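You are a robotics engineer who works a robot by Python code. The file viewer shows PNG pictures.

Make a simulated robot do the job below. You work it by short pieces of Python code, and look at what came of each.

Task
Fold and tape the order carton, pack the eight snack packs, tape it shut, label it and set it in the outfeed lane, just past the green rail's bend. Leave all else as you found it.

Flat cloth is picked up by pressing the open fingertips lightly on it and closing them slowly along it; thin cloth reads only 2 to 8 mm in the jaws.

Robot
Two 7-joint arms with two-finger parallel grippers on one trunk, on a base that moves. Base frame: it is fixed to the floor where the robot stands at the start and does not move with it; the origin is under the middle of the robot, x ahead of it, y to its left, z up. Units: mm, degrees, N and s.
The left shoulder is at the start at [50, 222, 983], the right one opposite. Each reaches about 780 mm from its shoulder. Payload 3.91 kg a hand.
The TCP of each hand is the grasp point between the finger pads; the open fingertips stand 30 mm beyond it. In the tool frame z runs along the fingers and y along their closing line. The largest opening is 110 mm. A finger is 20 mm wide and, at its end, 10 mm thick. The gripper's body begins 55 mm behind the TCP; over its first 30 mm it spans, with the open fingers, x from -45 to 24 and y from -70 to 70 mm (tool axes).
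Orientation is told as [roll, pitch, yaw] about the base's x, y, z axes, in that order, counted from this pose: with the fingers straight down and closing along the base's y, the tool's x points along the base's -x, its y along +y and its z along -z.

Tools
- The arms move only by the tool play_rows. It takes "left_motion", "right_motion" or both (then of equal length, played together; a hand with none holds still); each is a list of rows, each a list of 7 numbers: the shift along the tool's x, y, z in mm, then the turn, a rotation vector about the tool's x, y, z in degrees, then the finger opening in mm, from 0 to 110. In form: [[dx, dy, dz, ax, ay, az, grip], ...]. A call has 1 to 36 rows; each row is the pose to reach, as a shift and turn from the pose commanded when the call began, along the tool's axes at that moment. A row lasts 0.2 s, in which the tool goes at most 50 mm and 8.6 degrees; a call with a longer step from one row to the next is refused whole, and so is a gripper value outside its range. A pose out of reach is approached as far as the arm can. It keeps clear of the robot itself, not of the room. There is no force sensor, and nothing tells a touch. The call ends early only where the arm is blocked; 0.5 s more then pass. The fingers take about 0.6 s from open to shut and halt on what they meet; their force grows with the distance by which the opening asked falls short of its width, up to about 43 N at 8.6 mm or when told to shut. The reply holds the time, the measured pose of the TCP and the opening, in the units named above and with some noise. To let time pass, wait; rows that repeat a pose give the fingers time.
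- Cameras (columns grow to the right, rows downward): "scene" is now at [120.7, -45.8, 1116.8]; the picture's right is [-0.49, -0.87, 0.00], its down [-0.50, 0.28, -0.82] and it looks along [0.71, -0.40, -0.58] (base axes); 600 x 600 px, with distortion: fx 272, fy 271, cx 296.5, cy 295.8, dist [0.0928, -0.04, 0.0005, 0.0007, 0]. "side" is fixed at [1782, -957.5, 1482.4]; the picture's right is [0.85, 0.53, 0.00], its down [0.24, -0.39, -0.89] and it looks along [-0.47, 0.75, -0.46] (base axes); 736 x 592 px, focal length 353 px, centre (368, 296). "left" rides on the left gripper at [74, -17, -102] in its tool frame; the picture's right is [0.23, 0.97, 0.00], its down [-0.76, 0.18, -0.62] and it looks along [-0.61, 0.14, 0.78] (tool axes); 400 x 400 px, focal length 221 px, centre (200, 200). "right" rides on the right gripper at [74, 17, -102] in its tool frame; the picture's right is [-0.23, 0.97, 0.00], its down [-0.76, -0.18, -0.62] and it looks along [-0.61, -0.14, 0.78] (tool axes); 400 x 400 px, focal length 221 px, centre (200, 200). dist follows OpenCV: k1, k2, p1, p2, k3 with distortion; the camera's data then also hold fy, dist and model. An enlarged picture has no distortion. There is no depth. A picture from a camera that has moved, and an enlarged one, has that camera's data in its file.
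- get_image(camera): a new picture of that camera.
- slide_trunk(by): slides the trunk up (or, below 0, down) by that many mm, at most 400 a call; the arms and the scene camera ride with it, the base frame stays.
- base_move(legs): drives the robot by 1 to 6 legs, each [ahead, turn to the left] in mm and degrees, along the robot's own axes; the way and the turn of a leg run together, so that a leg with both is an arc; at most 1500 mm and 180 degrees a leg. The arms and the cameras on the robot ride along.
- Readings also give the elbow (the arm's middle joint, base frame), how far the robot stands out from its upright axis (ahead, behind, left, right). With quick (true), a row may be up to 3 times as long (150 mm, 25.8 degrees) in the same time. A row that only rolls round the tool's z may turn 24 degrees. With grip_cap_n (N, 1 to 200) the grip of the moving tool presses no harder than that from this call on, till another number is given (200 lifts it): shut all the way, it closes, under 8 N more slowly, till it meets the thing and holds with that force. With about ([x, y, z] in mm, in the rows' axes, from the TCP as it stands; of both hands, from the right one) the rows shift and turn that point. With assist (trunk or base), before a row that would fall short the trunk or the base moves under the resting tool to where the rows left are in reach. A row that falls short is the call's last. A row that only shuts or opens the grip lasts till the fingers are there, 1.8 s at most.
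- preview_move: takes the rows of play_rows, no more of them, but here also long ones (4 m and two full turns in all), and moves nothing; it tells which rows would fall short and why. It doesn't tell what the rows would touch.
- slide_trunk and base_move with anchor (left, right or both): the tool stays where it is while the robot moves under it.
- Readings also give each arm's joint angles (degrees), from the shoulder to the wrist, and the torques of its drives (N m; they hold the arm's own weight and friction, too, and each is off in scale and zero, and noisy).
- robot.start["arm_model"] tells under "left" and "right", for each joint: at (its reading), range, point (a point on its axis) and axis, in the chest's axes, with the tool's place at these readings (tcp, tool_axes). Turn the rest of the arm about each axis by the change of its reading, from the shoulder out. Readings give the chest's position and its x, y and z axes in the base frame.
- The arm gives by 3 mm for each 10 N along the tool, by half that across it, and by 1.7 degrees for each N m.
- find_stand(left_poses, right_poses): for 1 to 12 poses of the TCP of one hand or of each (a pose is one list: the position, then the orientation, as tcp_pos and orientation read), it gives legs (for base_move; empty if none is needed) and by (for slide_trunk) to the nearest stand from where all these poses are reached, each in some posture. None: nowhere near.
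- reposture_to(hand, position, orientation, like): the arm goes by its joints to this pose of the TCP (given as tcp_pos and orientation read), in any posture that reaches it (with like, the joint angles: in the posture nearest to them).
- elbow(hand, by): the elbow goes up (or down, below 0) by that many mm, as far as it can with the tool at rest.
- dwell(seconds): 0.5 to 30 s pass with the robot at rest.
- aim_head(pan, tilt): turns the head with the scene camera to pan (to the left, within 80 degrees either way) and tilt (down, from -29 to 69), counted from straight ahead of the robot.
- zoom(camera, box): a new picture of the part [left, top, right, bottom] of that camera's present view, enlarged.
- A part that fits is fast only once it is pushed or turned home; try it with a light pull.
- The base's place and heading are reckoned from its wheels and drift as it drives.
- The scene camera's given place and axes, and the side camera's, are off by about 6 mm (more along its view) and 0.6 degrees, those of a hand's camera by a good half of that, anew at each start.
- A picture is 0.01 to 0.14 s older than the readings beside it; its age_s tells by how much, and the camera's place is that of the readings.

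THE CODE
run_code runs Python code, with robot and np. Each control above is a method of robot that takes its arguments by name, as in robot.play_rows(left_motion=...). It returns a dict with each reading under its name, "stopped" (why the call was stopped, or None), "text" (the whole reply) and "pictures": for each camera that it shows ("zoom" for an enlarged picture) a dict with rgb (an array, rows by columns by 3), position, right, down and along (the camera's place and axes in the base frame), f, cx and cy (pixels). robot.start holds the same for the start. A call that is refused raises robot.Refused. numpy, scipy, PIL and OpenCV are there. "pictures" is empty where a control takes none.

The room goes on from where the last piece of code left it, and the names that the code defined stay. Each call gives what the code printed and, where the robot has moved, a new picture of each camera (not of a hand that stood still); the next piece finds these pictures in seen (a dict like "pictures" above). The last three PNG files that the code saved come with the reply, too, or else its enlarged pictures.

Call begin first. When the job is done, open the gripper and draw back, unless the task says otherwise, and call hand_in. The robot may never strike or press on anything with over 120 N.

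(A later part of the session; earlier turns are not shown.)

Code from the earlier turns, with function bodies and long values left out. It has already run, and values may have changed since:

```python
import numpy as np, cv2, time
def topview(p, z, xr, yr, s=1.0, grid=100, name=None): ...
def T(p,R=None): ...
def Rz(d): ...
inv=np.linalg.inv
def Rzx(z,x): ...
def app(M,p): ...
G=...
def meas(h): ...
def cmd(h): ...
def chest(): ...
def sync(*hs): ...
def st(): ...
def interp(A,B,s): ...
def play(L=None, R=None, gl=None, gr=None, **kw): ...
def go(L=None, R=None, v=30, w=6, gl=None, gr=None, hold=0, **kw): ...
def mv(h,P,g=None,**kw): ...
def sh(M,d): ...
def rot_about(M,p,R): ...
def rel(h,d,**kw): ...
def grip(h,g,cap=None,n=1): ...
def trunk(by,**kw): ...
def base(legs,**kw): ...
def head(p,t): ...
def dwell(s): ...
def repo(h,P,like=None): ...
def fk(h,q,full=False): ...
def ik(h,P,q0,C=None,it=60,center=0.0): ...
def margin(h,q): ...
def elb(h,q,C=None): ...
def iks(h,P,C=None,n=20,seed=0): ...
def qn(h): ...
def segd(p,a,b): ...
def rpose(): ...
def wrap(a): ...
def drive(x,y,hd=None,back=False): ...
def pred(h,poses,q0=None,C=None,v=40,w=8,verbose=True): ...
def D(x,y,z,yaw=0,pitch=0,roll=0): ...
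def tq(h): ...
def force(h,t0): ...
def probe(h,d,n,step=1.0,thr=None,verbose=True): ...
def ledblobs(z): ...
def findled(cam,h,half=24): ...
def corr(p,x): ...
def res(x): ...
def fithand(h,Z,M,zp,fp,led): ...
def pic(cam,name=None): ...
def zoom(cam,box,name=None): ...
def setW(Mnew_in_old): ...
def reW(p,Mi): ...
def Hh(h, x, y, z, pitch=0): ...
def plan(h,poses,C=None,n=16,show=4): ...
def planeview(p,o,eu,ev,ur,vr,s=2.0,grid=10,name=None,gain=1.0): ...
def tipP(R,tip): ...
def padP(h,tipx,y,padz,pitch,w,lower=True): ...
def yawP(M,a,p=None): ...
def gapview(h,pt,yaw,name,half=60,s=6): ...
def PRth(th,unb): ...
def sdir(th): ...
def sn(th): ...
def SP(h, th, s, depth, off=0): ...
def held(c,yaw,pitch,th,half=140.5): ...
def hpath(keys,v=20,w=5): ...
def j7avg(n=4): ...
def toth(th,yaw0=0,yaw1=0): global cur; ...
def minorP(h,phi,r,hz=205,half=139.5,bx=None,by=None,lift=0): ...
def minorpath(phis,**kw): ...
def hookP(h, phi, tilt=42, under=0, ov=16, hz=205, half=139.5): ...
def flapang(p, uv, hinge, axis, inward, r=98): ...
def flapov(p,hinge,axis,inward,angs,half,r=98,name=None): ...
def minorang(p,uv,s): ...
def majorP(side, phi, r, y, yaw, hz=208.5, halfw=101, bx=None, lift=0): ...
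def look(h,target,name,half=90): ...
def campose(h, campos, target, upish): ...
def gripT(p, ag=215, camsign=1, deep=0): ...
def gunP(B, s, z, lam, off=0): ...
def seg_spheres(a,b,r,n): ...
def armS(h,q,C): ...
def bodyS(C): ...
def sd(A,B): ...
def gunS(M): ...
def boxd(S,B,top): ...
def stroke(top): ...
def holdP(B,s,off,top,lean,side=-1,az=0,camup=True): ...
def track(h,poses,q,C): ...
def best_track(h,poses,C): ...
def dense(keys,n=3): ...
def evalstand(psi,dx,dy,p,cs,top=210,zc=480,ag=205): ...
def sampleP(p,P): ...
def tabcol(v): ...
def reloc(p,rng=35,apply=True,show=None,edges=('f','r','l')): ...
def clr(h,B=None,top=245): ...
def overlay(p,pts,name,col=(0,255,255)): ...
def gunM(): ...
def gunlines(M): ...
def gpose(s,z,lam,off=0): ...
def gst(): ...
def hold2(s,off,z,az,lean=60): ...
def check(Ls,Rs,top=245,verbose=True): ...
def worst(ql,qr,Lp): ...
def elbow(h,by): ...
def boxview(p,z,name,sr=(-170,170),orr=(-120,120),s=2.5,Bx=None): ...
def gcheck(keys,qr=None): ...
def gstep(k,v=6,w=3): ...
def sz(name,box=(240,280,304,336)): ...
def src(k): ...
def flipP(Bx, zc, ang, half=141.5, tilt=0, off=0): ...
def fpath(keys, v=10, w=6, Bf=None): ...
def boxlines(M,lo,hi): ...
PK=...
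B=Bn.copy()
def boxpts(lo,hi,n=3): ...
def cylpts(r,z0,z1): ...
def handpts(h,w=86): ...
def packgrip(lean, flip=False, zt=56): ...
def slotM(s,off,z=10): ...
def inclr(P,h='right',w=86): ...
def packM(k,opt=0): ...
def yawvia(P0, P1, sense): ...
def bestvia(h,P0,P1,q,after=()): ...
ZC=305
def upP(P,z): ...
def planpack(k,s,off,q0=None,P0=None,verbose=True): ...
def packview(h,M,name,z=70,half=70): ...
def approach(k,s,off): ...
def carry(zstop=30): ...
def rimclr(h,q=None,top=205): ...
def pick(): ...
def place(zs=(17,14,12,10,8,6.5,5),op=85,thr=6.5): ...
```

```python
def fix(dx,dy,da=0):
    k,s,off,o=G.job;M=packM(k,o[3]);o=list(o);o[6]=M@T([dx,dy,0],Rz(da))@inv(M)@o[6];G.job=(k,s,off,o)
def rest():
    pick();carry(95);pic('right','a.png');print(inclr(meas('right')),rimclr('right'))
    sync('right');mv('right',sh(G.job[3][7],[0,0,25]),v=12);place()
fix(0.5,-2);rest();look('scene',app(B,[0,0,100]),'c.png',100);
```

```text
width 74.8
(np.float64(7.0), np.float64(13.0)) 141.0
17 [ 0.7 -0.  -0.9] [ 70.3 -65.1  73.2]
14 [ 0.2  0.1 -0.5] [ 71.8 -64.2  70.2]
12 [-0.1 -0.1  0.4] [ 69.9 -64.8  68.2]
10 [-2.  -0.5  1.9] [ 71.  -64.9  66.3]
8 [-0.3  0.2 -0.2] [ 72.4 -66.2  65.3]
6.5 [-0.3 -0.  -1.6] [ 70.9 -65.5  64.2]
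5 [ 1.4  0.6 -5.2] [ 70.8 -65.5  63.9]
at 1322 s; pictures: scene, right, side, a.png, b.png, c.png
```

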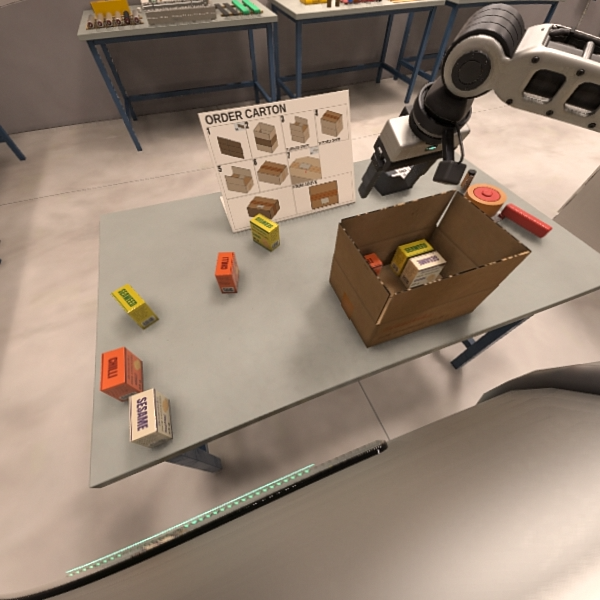

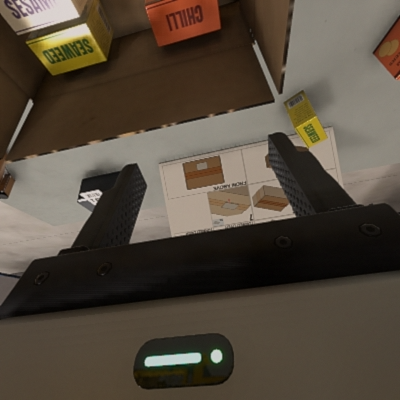

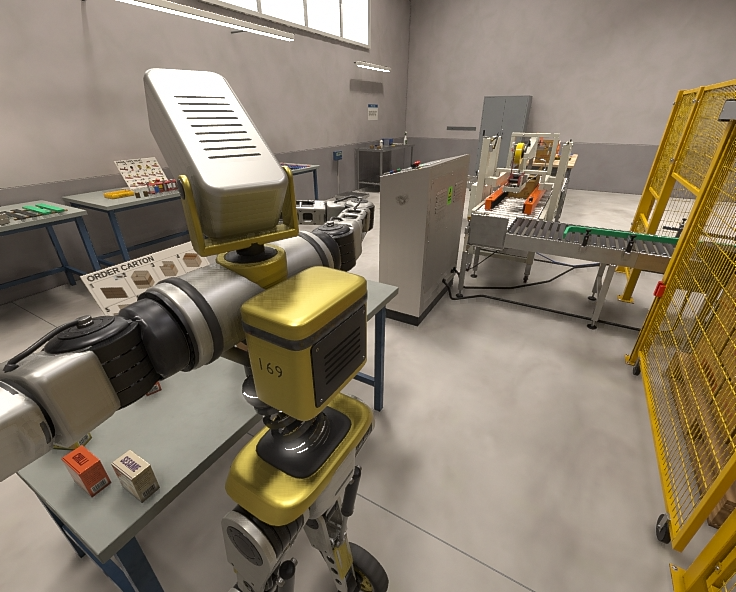

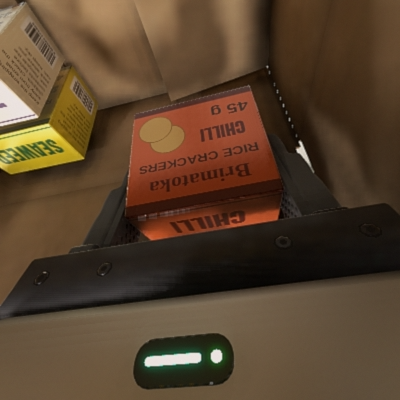

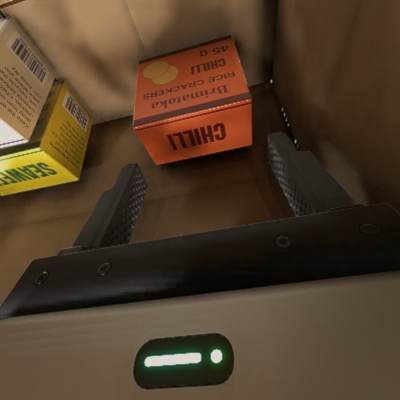

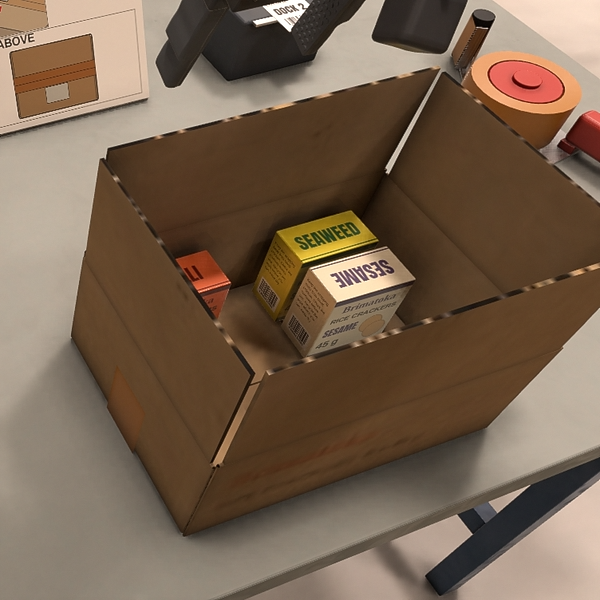

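```python
approach('B',71,-23);st()
```

```text
B 71 -23 opt 1 err 0 margin 3 turn 182 [ 82.  67. -75. 103.  89. -98.  35.]
left pos [ 59.2 199.2 340.1] z [ 0.  0. -1.] y [-0.  1.  0.] w 110.0 err [-0.8 -0.8  0.1] aerr [0.  0.  0.2] q [  86.  101.  -74.  110.   95. -101.   10.]
right pos [  60.8 -114.3  121.9] z [ 0.   -0.01 -1.  ] y [-1.   -0.01 -0.  ] w 99.8 err [-2.   0.7 -3.1] aerr [-0.3 -0.1  0.2] q [  74.  -21. -106.   71.   79.  -76.    4.]
chest [-243.7 -287.5  467. ] hd -1.1 t 1328.0
at 1328 s; pictures: scene, right, side, a.png
```

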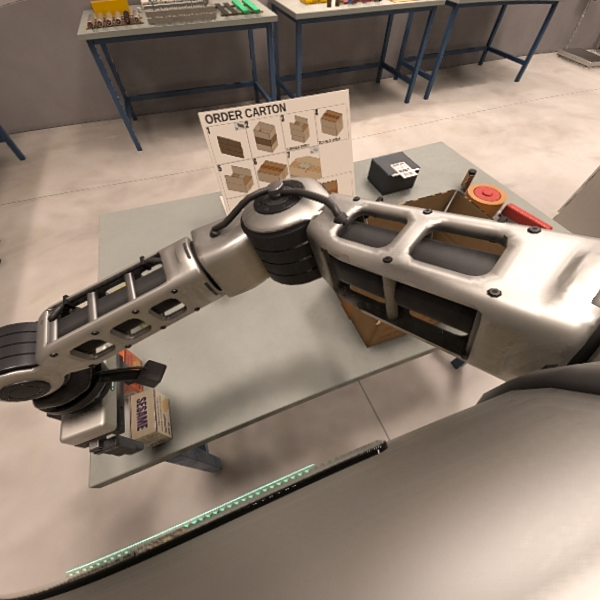

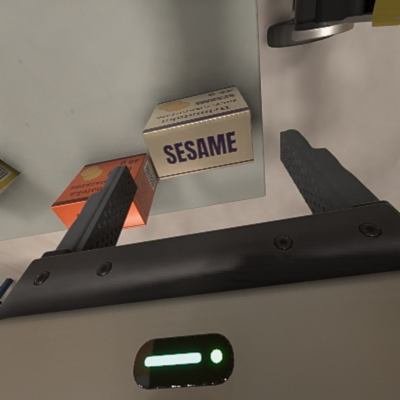

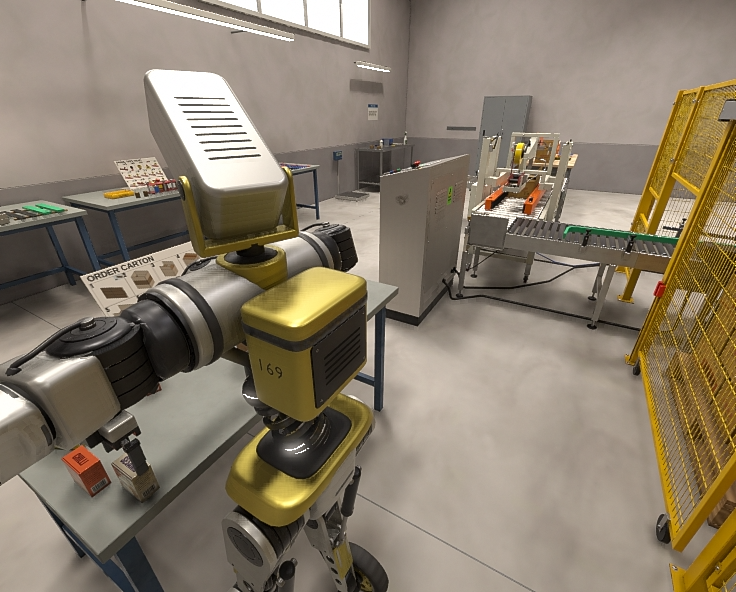

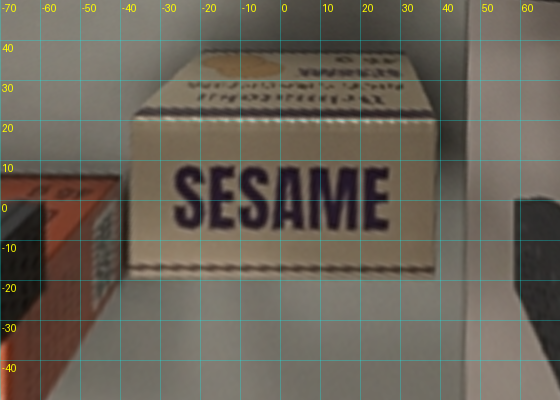

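```python
fix(0.5,1);rest();head(0,55);look('scene',app(B,[0,0,100]),'c.png',100);st()
```

```text
width 74.6
(np.float64(8.0), np.float64(30.0)) 155.0
17 [ 0.6  0.7 -0.3] [ 71.4 -22.4  71.9]
14 [0.6 0.4 0.1] [ 71.7 -23.5  69.9]
12 [ 0.7  0.3 -0.6] [ 69.9 -22.8  67.6]
10 [-0.   0.5  0.2] [ 70.6 -21.7  64.9]
8 [ 1.7  0.4 -3.6] [ 70.7 -23.1  63.3]
6.5 [ 2.2  0.7 -5.9] [ 70.7 -23.1  63.2]
5 [ 3.5  0.7 -9.9] [ 70.7 -23.2  63.2]
left pos [ 59.2 198.7 340.7] z [ 0.  0. -1.] y [-0.  1.  0.] w 110.0 err [-0.8 -1.3  0.7] aerr [0.  0.  0.2] q [  86.  102.  -75.  110.   95. -100.   10.]
right pos [ 177.6 -635.2  305.1] z [-0.  0. -1.] y [0.02 1.   0.  ] w 85.0 err [-1.4 -0.4  0.1] aerr [ 0.1  0.1 -0.3] q [ 85.  67. -79. 103.  90. -96.  35.]
chest [-242.7 -289.5  471.4] hd -1.1 t 1352.6
at 1353 s; pictures: scene, right, side, a.png, b.png, c.png
```

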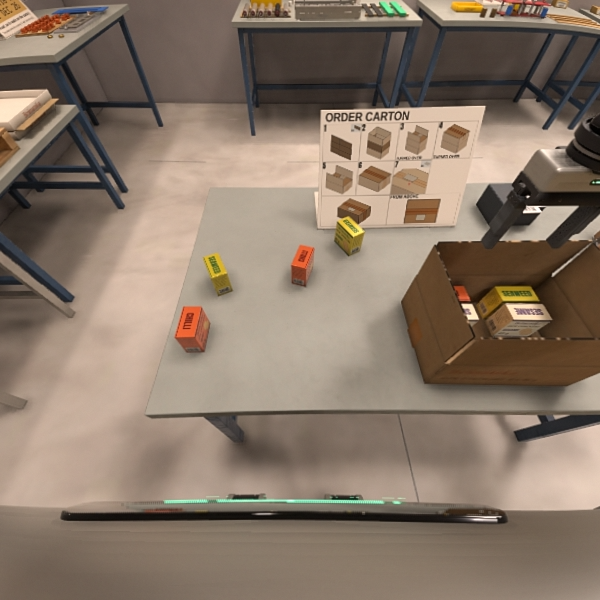

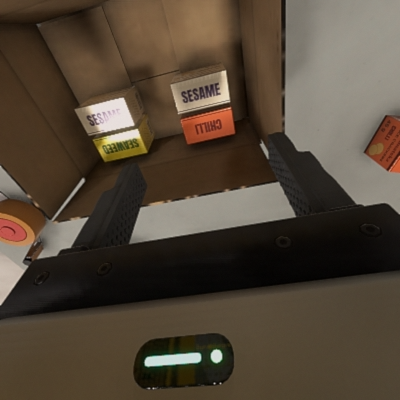

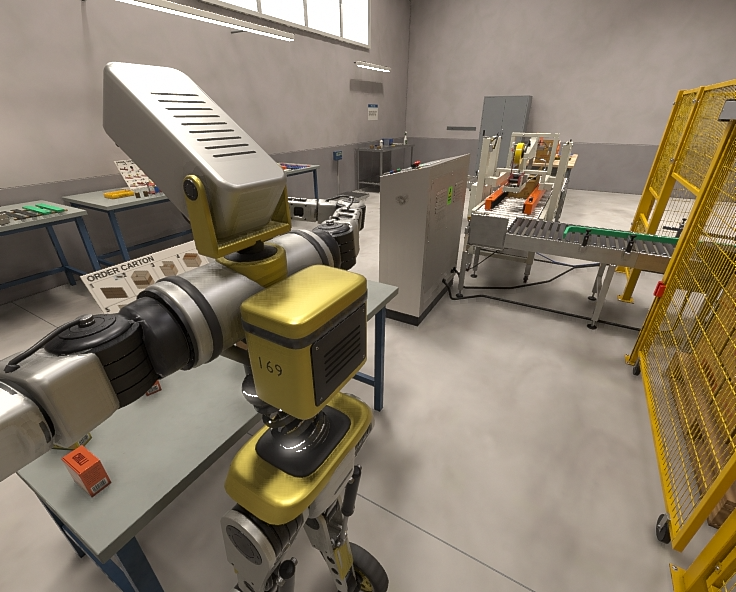

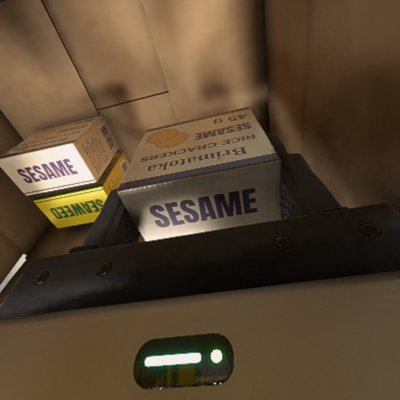

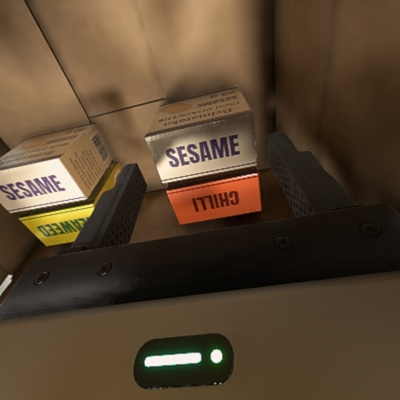

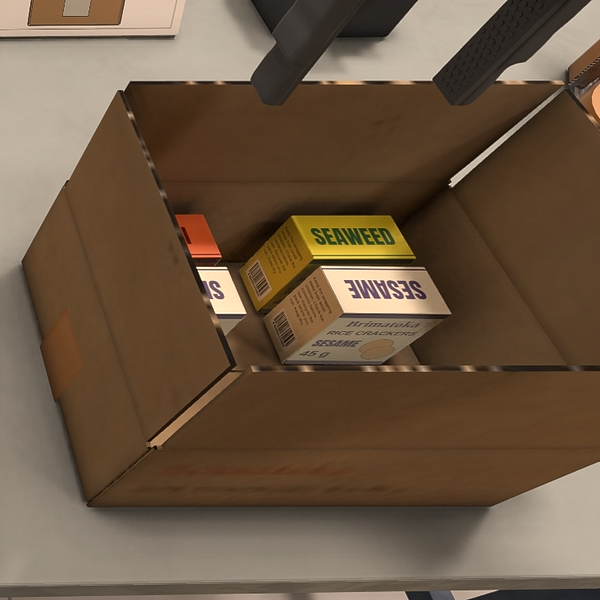

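```python
def thingrip(lean,camfar=False,zt=52):
    # pack frame: x long axis pointing away from robot; tool leans forward by lean
    l=np.radians(lean);z=np.array([np.sin(l),0,-np.cos(l)]);x=np.array([np.cos(l),0,np.sin(l)])*(1 if camfar else -1)
    return T(np.array([0,0,zt-8])-8*z,Rzx(z,x))
def planstage(h,k,dest,lean,camfar=False,zup=300):
    TGs=thingrip(lean,camfar);Pk=packM(k)@TGs;Pd=T([dest[0],dest[1],0],Rz(dest[2]))@TGs
    P0=cmd(h);v1,q1,w1,m1,d1=bestvia(h,P0,upP(Pk,min(zup,P0[2,3])-0)@np.eye(4),qn(h),[])
    q=q1;info=[]
    for P_ in[upP(Pk,130),Pk,upP(Pk,150),upP(Pd,150),Pd,upP(Pd,200)]:
        q,w,m=pred(h,[P_],q,verbose=False);info.append((round(w),round(m),rimclr(h,q),round(boxd(armS(h,q,chest())[-9:],B,205))))
    print(h,k,lean,camfar,'via err %.0f m %.0f d %.0f'%(w1,m1,d1),info,q.round(0))
    return v1,Pk,Pd
for lean,cf in[(30,False),(35,True),(45,True)]: planstage('right','H',(170,-340,40),lean,cf,280)
for lean,cf in[(12,False),(20,False)]: planstage('right','F',(170,-340,0),lean,cf,280)
```

```text
right H 30 False via err 0 m 22 d 30 [(12, 6, np.float64(135.0), 72), (80, 0, np.float64(132.0), 88), (7, 6, np.float64(151.0), 76), (0, 29, np.float64(86.0), 114), (0, 33, np.float64(77.0), 102), (0, 24, np.float64(94.0), 122)] [ 31.  24. -47. 120.  34. -90.  19.]
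right H 35 True via err 0 m 10 d -150 [(4, 6, np.float64(124.0), 84), (31, 6, np.float64(72.0), 36), (2, 0, np.float64(143.0), 99), (211, 0, np.float64(239.0), 230), (217, 0, np.float64(209.0), 225), (199, 0, np.float64(264.0), 253)] [ 74. -23. -91.   2. 117. -75. 124.]
right H 45 True via err 0 m 10 d -150 [(0, 10, np.float64(91.0), 54), (22, 4, np.float64(54.0), 19), (26, 0, np.float64(128.0), 84), (248, 0, np.float64(226.0), 225), (282, 0, np.float64(212.0), 224), (225, 0, np.float64(212.0), 224)] [  56.  -23. -118.    2.  159.  -84.  109.]
right F 12 False via err 0 m 19 d -18 [(0, 16, np.float64(198.0), 192), (10, 5, np.float64(215.0), 184), (0, 13, np.float64(187.0), 194), (0, 19, np.float64(96.0), 153), (0, 21, np.float64(65.0), 151), (0, 14, np.float64(121.0), 167)] [  58.   22.  -71.  107.   51. -101.   74.]
right F 20 False via err 0 m 20 d -18 [(0, 21, np.float64(175.0), 192), (0, 8, np.float64(196.0), 192), (0, 16, np.float64(176.0), 194), (0, 27, np.float64(128.0), 153), (0, 30, np.float64(74.0), 150), (0, 22, np.float64(153.0), 166)] [ 65.  25. -82. 113.  48. -93.  83.]
at 1353 s; pictures: none, as the robot has not moved
```

```python
sync();mv('right',sh(cmd('right'),[-60,-60,50]))
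base([[45,0]]);trunk(-50);head(5,55)
p=pic('scene');reloc(p);print(rpose());sync()
Z=zoom('scene',[130,150,470,490]);topview(Z,71,(100,540),(-520,0),1.8,grid=20,name='a.png')
for lean,cf in[(25,False),(32,False)]: planstage('right','H',(170,-340,40),lean,cf,280)
st()
```

```text
reloc [-0.6  -0.06 -0.07] inl 55 / 55 y-edge 11 rms 0.61
(np.float64(-196.7055806857693), np.float64(-288.2888985595059), np.float64(-1.3280766111899776))
right H 25 False via err 0 m 14 d 30 [(0, 31, np.float64(88.0), 88), (0, 25, np.float64(72.0), 88), (0, 32, np.float64(94.0), 88), (0, 18, np.float64(36.0), 118), (0, 21, np.float64(51.0), 113), (0, 15, np.float64(34.0), 129)] [  44.   28.  -55.  129.   46. -100.   34.]
right H 32 False via err 0 m 15 d 30 [(0, 36, np.float64(70.0), 81), (0, 34, np.float64(46.0), 72), (0, 36, np.float64(77.0), 81), (0, 14, np.float64(46.0), 113), (0, 18, np.float64(58.0), 98), (0, 11, np.float64(39.0), 120)] [ 36.  28. -50. 133.  38. -96.  30.]
left pos [104.2 198.9 289. ] z [ 0.  0. -1.] y [-0.  1.  0.] w 110.0 err [0. 0. 0.] aerr [0. 0. 0.] q [  86.  102.  -76.  110.   94. -100.   10.]
right pos [ 163.6 -693.9  304. ] z [-0.  0. -1.] y [0.02 1.   0.  ] w 85.0 err [0. 0. 0.] aerr [0. 0. 0.] q [  88.   81.  -74.  109.   94. -103.   28.]
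chest [-196.8 -289.2  422.6] hd -1.2 t 1357.4
at 1357 s; pictures: scene, right, left, side, a.png
```

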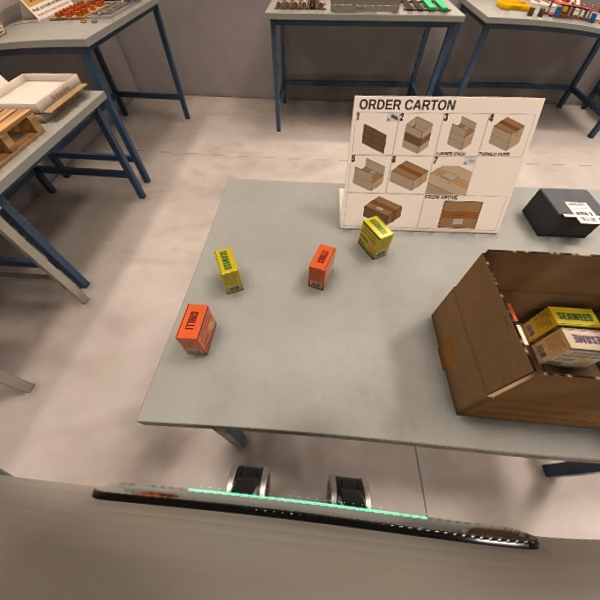

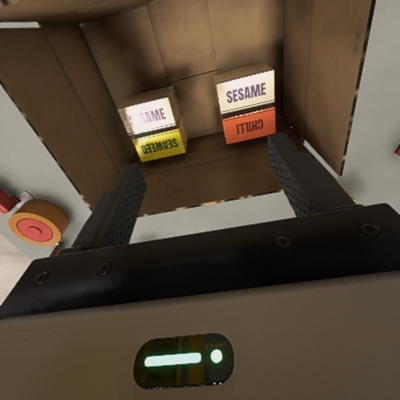

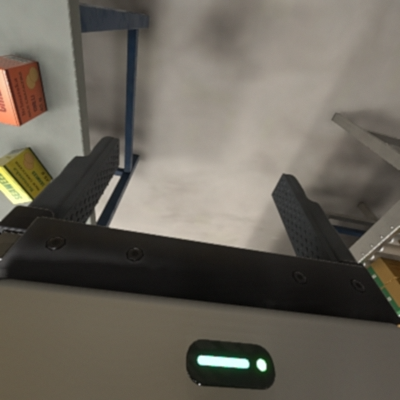

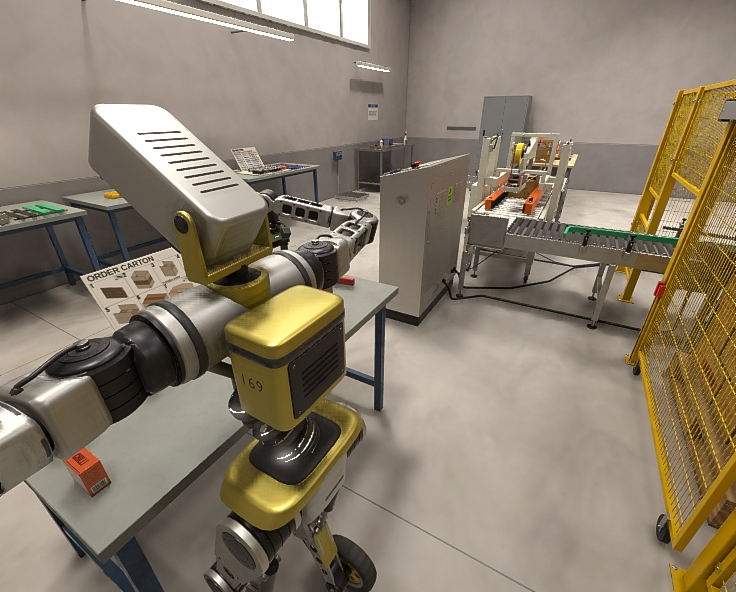

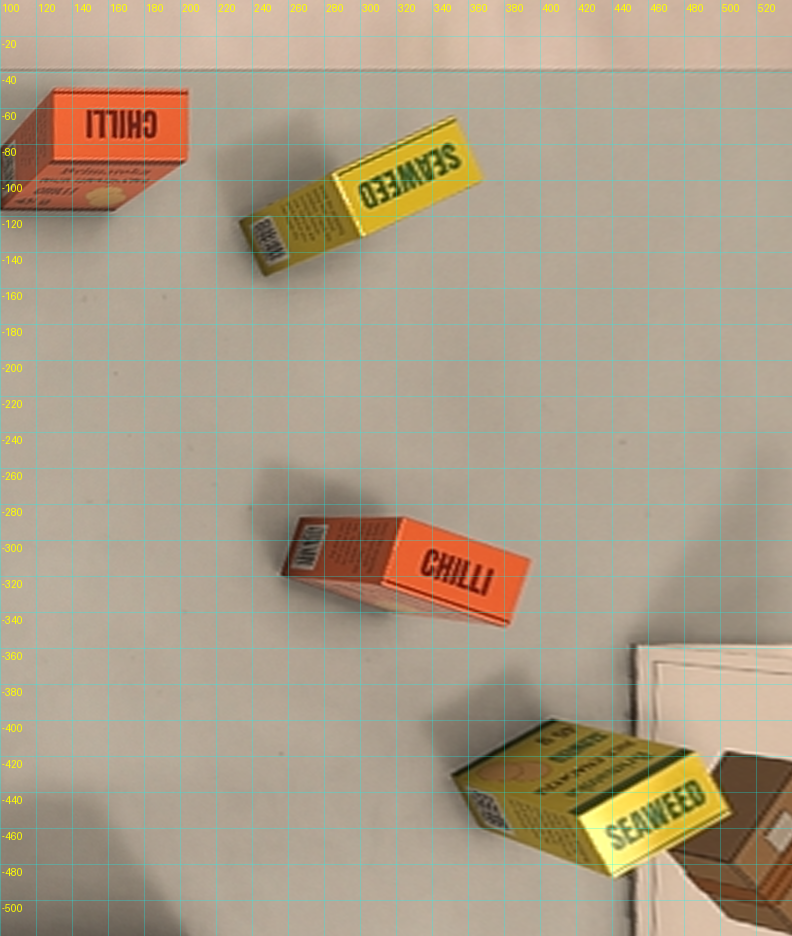

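```python
for s,off in[(71,23),(71,69)]:
    o=planpack('F',s,off);print(rimclr('right',pred('right',[o[7]],o[10],verbose=False)[0]))
for lean in(15,20): planstage('right','H',(200,-360,20),lean,False,280)
p=pic('right');boxview(p,205,'a.png');
```

```text
F 71 23 opt 1 err 0 margin 9 turn 395 [  73.   79.  -56.  122.   97. -106. -138.]
52.0
F 71 69 opt 0 err 0 margin 5 turn 180 [ 121.   76. -113.  117.  114. -110. -138.]
62.0
right H 15 False via err 0 m 13 d 30 [(0, 20, np.float64(140.0), 102), (12, 6, np.float64(111.0), 91), (0, 20, np.float64(140.0), 105), (0, 14, np.float64(35.0), 131), (0, 15, np.float64(53.0), 128), (0, 10, np.float64(76.0), 147)] [  56.   27.  -61.  118.   54. -105.   54.]
right H 20 False via err 0 m 14 d 30 [(0, 29, np.float64(109.0), 95), (2, 6, np.float64(104.0), 93), (31, 0, np.float64(186.0), 125), (192, 0, np.float64(239.0), 216), (183, 0, np.float64(204.0), 224), (194, 0, np.float64(263.0), 227)] [ 84. -23. -91.   2.  92. -88. -15.]
at 1357 s; pictures: a.png
```

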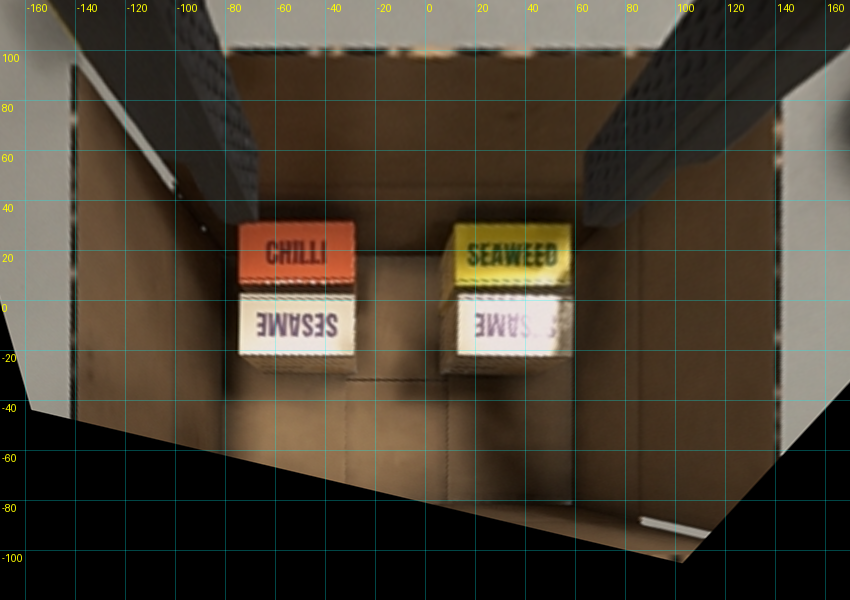

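```python
sync();v1,Pk,Pd=planstage('right','H',(150,-330,0),25,False,300)
mv('right',v1,g=70,v=30);print(rimclr('right'),qn('right').round(0))
mv('right',upP(Pk,200),v=25);print(rimclr('right'),qn('right').round(0))
mv('right',upP(Pk,125),v=20);print(rimclr('right'),qn('right').round(0))
packview('right',packM('H'),'a.png',z=71);st()
```

```text
right H 25 False via err 0 m 14 d 30 [(0, 29, np.float64(87.0), 88), (0, 25, np.float64(72.0), 88), (0, 32, np.float64(93.0), 88), (0, 11, np.float64(71.0), 162), (0, 12, np.float64(73.0), 160), (0, 6, np.float64(102.0), 174)] [  64.   21.  -79.  129.   45. -109.   94.]
218.0 [ 88.  21. -74.  52.  79. -76.  -1.]
168.0 [ 79.  21. -77.  51.  77. -65.  -2.]
114.0 [ 72.  18. -76.  44.  75. -58.  -6.]
left pos [104.2 198.8 289. ] z [ 0.  0. -1.] y [-0.  1.  0.] w 110.0 err [ 0.  -0.1  0. ] aerr [0. 0. 0.] q [ 87. 102. -77. 110.  94. -99.  10.]
right pos [ 460.6 -454.2  123.4] z [ 0.37  0.21 -0.91] y [-0.49  0.87 -0.  ] w 69.6 err [-1.  -1.2 -1.6] aerr [ 0.  -0.1  0.1] q [ 72.  18. -76.  44.  75. -58.  -6.]
chest [-197.7 -289.9  424.8] hd -1.2 t 1362.9
at 1363 s; pictures: scene, right, side, a.png
```

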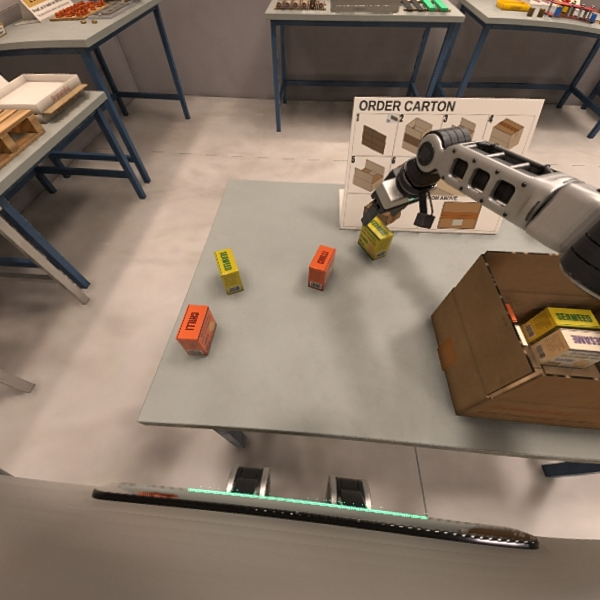

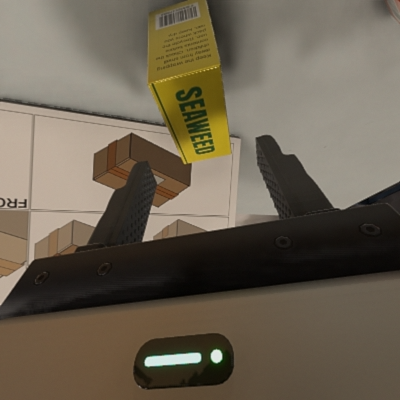

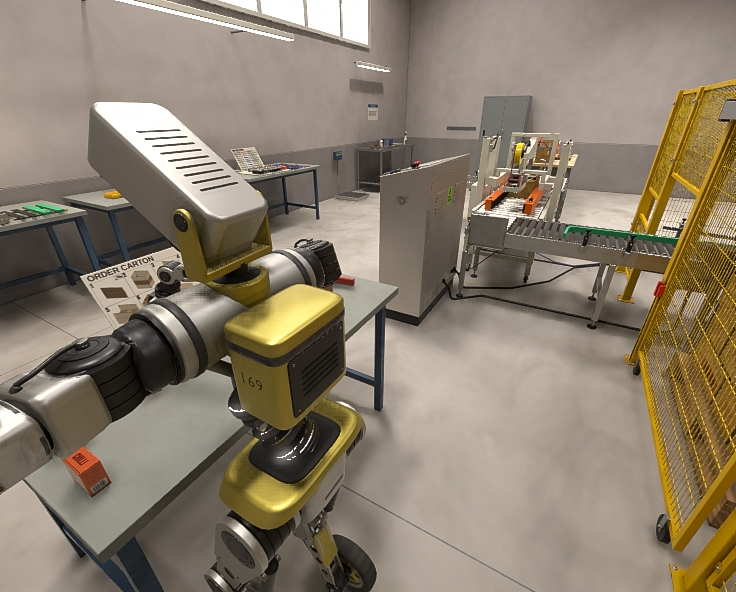

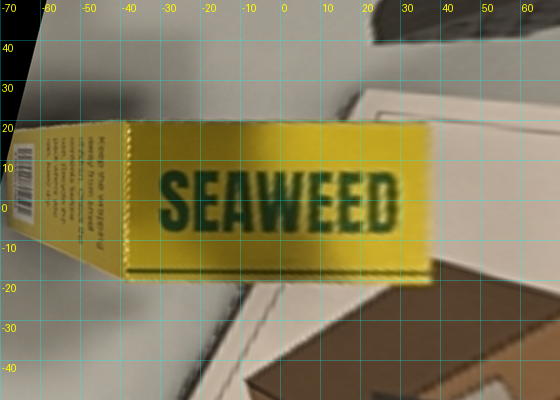

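```python
def elbclr(h,q=None,top=205):
    q=qn(h) if q is None else q;E,pts,_=fk(h,q,True);pts=app(chest(),pts);t=np.linspace(-1,1,40)
    rim=app(B,np.vstack([np.c_[141*t,np.full(40,o),np.full(40,top)] for o in(-101,101)]+[np.c_[np.full(40,s),101*t,np.full(40,top)] for s in(-140,140)]))
    return np.linalg.norm(np.linspace(pts[1],pts[3],20)[:,None]-rim[None],axis=2).min().round(0)
elbow('right',40);sync('right');print(rimclr('right'),elbclr('right'),qn('right').round(0))
mv('right',upP(Pk,85),v=12);print(rimclr('right'),elbclr('right'));sync('right')
mv('right',Pk,v=10);print(rimclr('right'),elbclr('right'),qn('right').round(0))
grip('right',0,cap=15);dwell(0.6);print(G.r['right_width']);assert 36<G.r['right_width']<42
mv('right',upP(Pk,155),v=15);print(rimclr('right'),elbclr('right'))
Pd=T([170,-330,0],Rz(0))@thingrip(25)
for t_ in(0.33,0.66,1):
    mv('right',interp(upP(Pk,155),upP(Pd,155),t_),v=25);print(rimclr('right'),elbclr('right'),qn('right').round(0))
```

```text
131.0 172.0 [  81.   18. -102.   44.   97.  -49.   -5.]
101.0 143.0
83.0 123.0 [ 71.  10. -97.  27.  98. -45. -16.]
39.7
154.0 192.0
168.0 229.0 [  95.   28. -116.   85.   78.  -48.   45.]
185.0 232.0 [  96.   28. -116.  108.   60.  -60.   82.]
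202.0 227.0 [  94.   18. -115.  123.   55.  -77.  112.]
at 1376 s; pictures: scene, right, side
```

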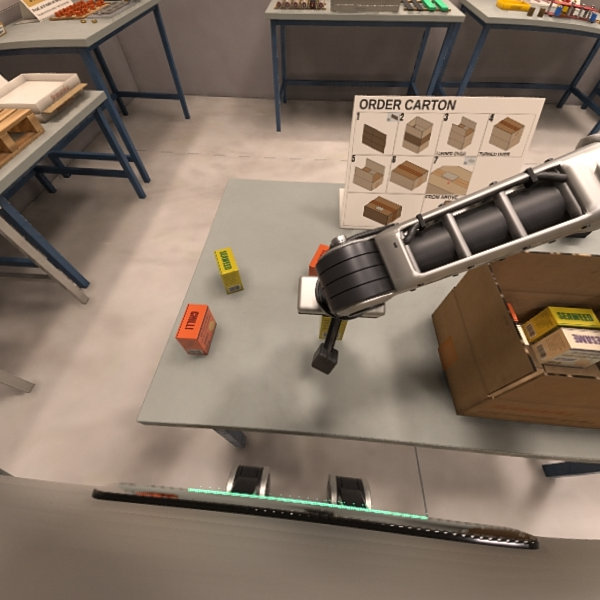

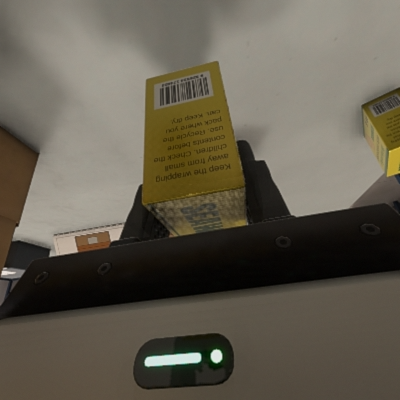

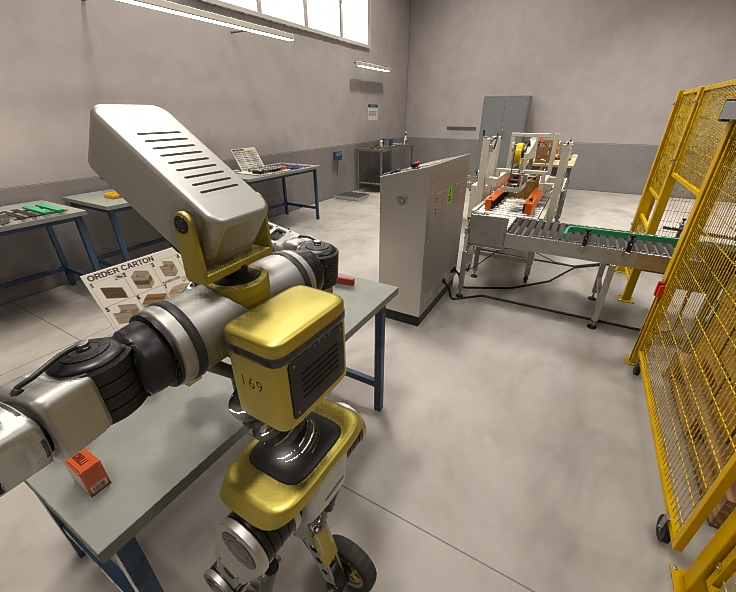

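```python
def setdown(h,Pd,op=60,up=150):
    sync(h);mv(h,sh(Pd,[0,0,25]),v=20);sync(h);mv(h,sh(Pd,[0,0,4]),v=8);t0=tq(h)
    for dz in(2,0.5,-1,-2.5):
        mv(h,sh(Pd,[0,0,dz]),v=5);F=force(h,t0)
        if F[2]<-2.5: break
    print('down',dz,F.round(1))
    mv(h,sh(cmd(h),[0,0,0.5]));grip(h,op);mv(h,sh(cmd(h),[0,0,50]),v=12);mv(h,upP(cmd(h),up),v=30)
setdown('right',Pd,up=250);PK['H']=(170,-330,0)
trunk(50);sync()
approach('H',71,23);print(rimclr('right'));st()
```

```text
down -1 [ 0.3  1.7 -2.7]
H 71 23 opt 0 err 0 margin 18 turn 179 [ 111.   82. -107.  124.   95.  -92. -139.]
198.0
left pos [105.1 198.2 340.2] z [ 0.  0. -1.] y [-0.  1.  0.] w 110.0 err [-0.3 -0.1  0.3] aerr [0. 0. 0.] q [  85.  102.  -74.  110.   95. -100.   10.]
right pos [ 168.2 -328.7  124.8] z [-0.01 -0.   -1.  ] y [-1.    0.    0.01] w 99.8 err [-1.8  1.3 -0.2] aerr [-0.1  0.3 -0.2] q [  84.   18. -113.  101.   79.  -67.   -4.]
chest [-197.8 -288.3  469.5] hd -1.2 t 1390.4
at 1390 s; pictures: scene, right, left, side, a.png
```

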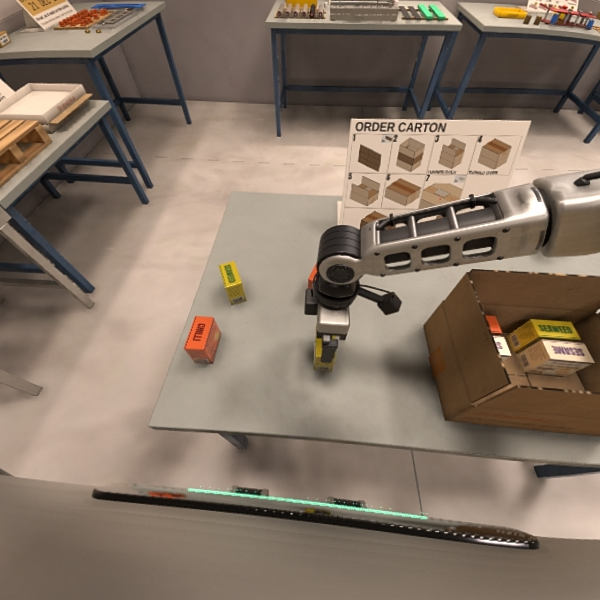

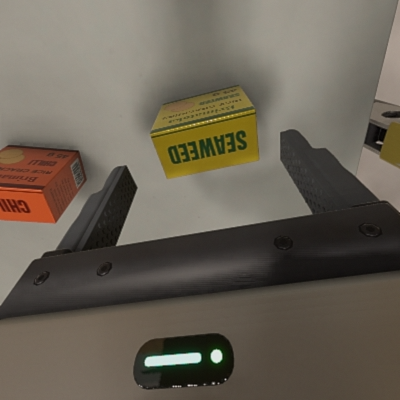

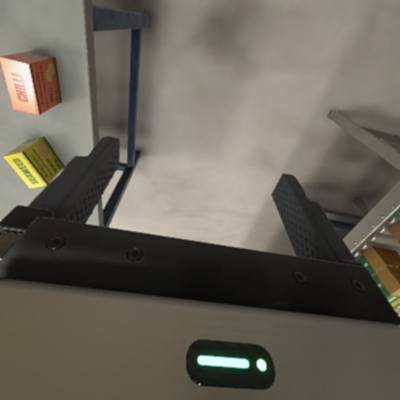

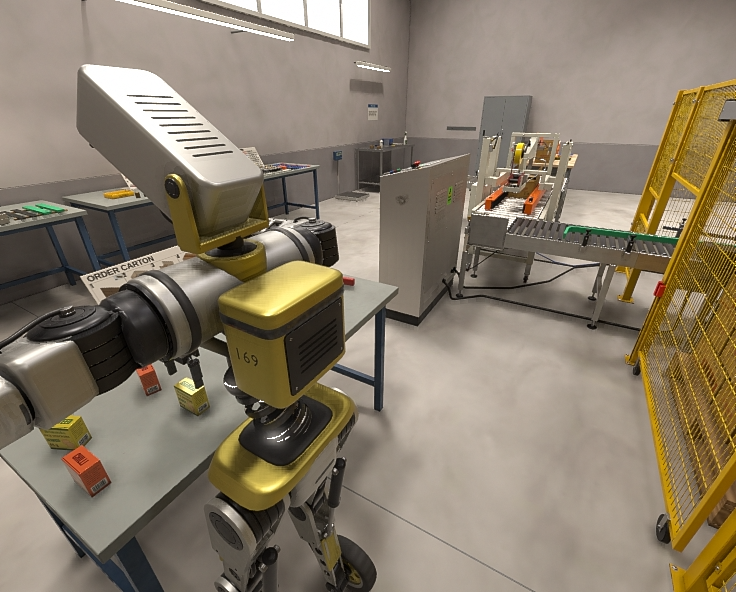

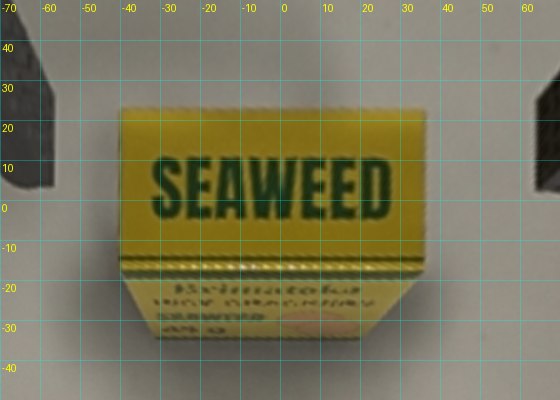

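```python
def rest():
    pick();carry(130);pic('right','a.png');print(inclr(meas('right')),rimclr('right'),qn('right').round(0))
    sync('right');mv('right',sh(G.job[3][7],[0,0,70]),v=15);sync('right');mv('right',sh(G.job[3][7],[0,0,25]),v=10);print(rimclr('right'));place(zs=(14,11,9,7.5,6.5,5.5),thr=3)
fix(-2,2.8);rest();look('scene',app(B,[0,0,100]),'c.png',100);
```

```text
width 74.7
(np.float64(10.0), np.float64(68.0)) 185.0 [  87.   79. -106.  121.   79.  -74. -138.]
100.0
14 [ 1.  -0.9 -0.9] [69.1 22.5 71.8]
11 [ 0.2 -1.2  1.3] [67.2 22.7 67.7]
9 [ 0.9 -1.   0.2] [68.9 23.1 66.8]
7.5 [ 0.8 -1.1  0.1] [69.4 22.  66.5]
6.5 [ 1.9 -0.8 -3.9] [69.4 22.  66.3]
at 1413 s; pictures: scene, right, side, a.png, b.png, c.png
```

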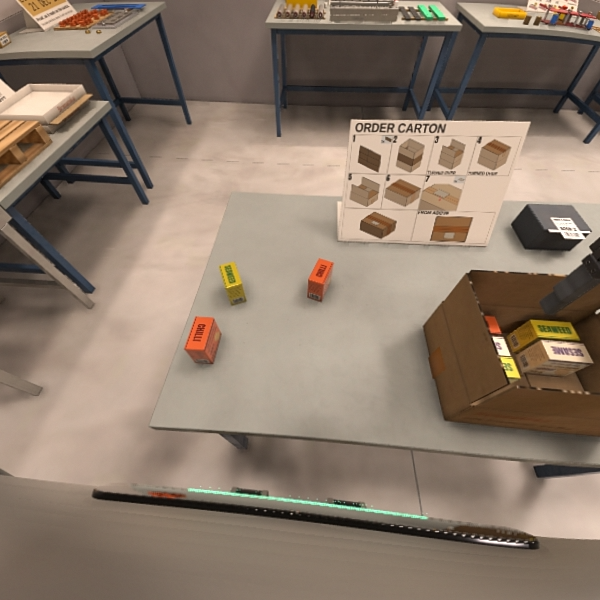

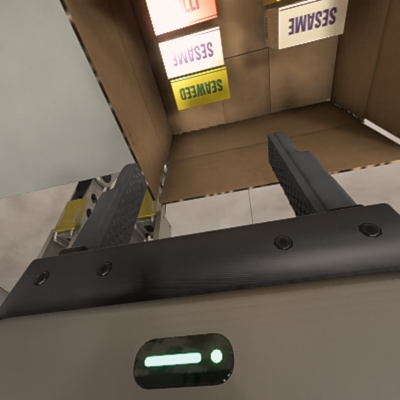

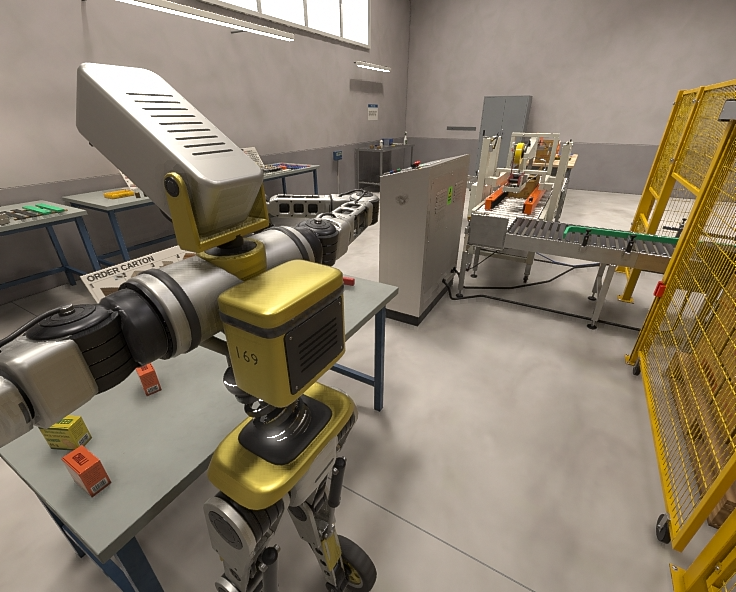

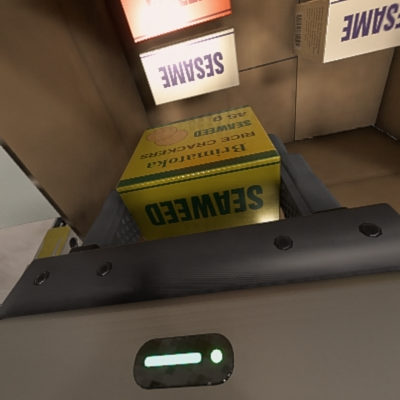

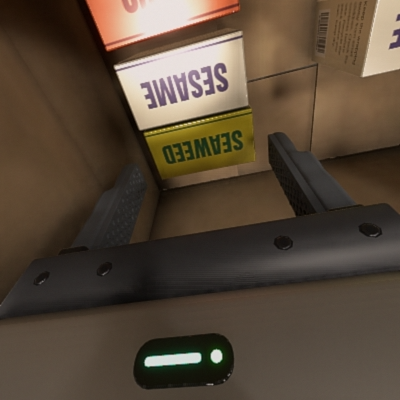

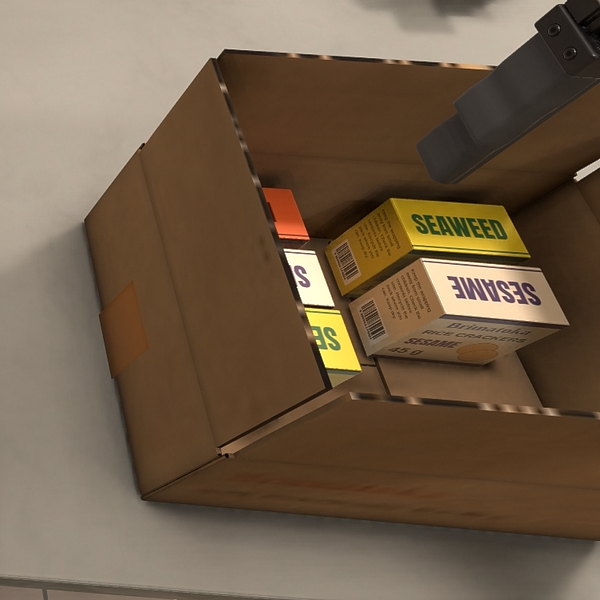

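```python
approach('F',71,69);print(rimclr('right'));st()
```

```text
F 71 69 opt 0 err 0 margin 9 turn 215 [ 101.   77. -100.  118.  107. -106. -138.]
173.0
left pos [105.3 198.2 340.1] z [ 0.  0. -1.] y [-0.  1.  0.] w 110.0 err [-0.1 -0.1  0.2] aerr [0. 0. 0.] q [  86.  102.  -76.  110.   94. -100.   10.]
right pos [ 354.3 -322.7  125.3] z [ 0.12  0.36 -0.93] y [-0.95  0.31  0.  ] w 99.5 err [ 0.9 -2.7  0.3] aerr [ 0.1  0.2 -0.2] q [  79.   14. -106.   60.  102.  -49.  -32.]
chest [-198.4 -289.7  470.9] hd -1.2 t 1419.3
at 1419 s; pictures: scene, right, side, a.png
```

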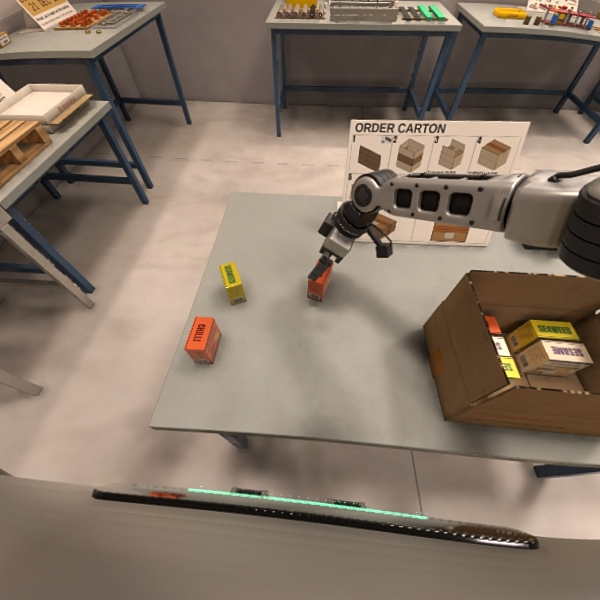

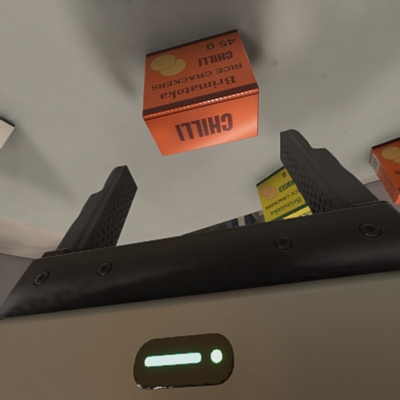

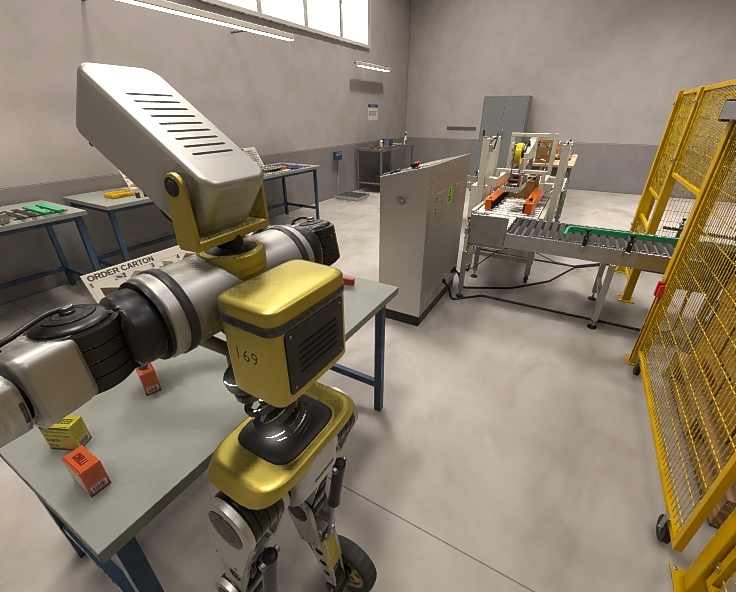

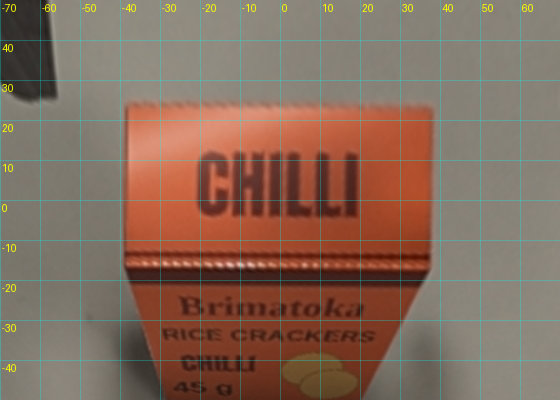

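```python
fix(-0.5,1,-0.7);rest();look('scene',app(B,[0,0,100]),'c.png',100);
```

```text
width 74.7
(np.float64(10.0), np.float64(13.0)) 171.0 [  84.   74. -105.  114.   94.  -89. -142.]
93.0
14 [-0.9 -0.9  1.4] [71.9 65.5 71.7]
11 [ 0.8 -0.1 -0.4] [71.7 66.9 68.1]
9 [ 0.5  0.2 -1.2] [72.6 66.4 65.9]
7.5 [ 0.7 -0.2 -1.4] [71.  65.4 66. ]
6.5 [ 0.6  0.3 -1. ] [71.7 63.9 63.9]
5.5 [ 0.   0.1 -0. ] [72.  65.2 62.3]
at 1443 s; pictures: scene, right, side, a.png, b.png, c.png
```

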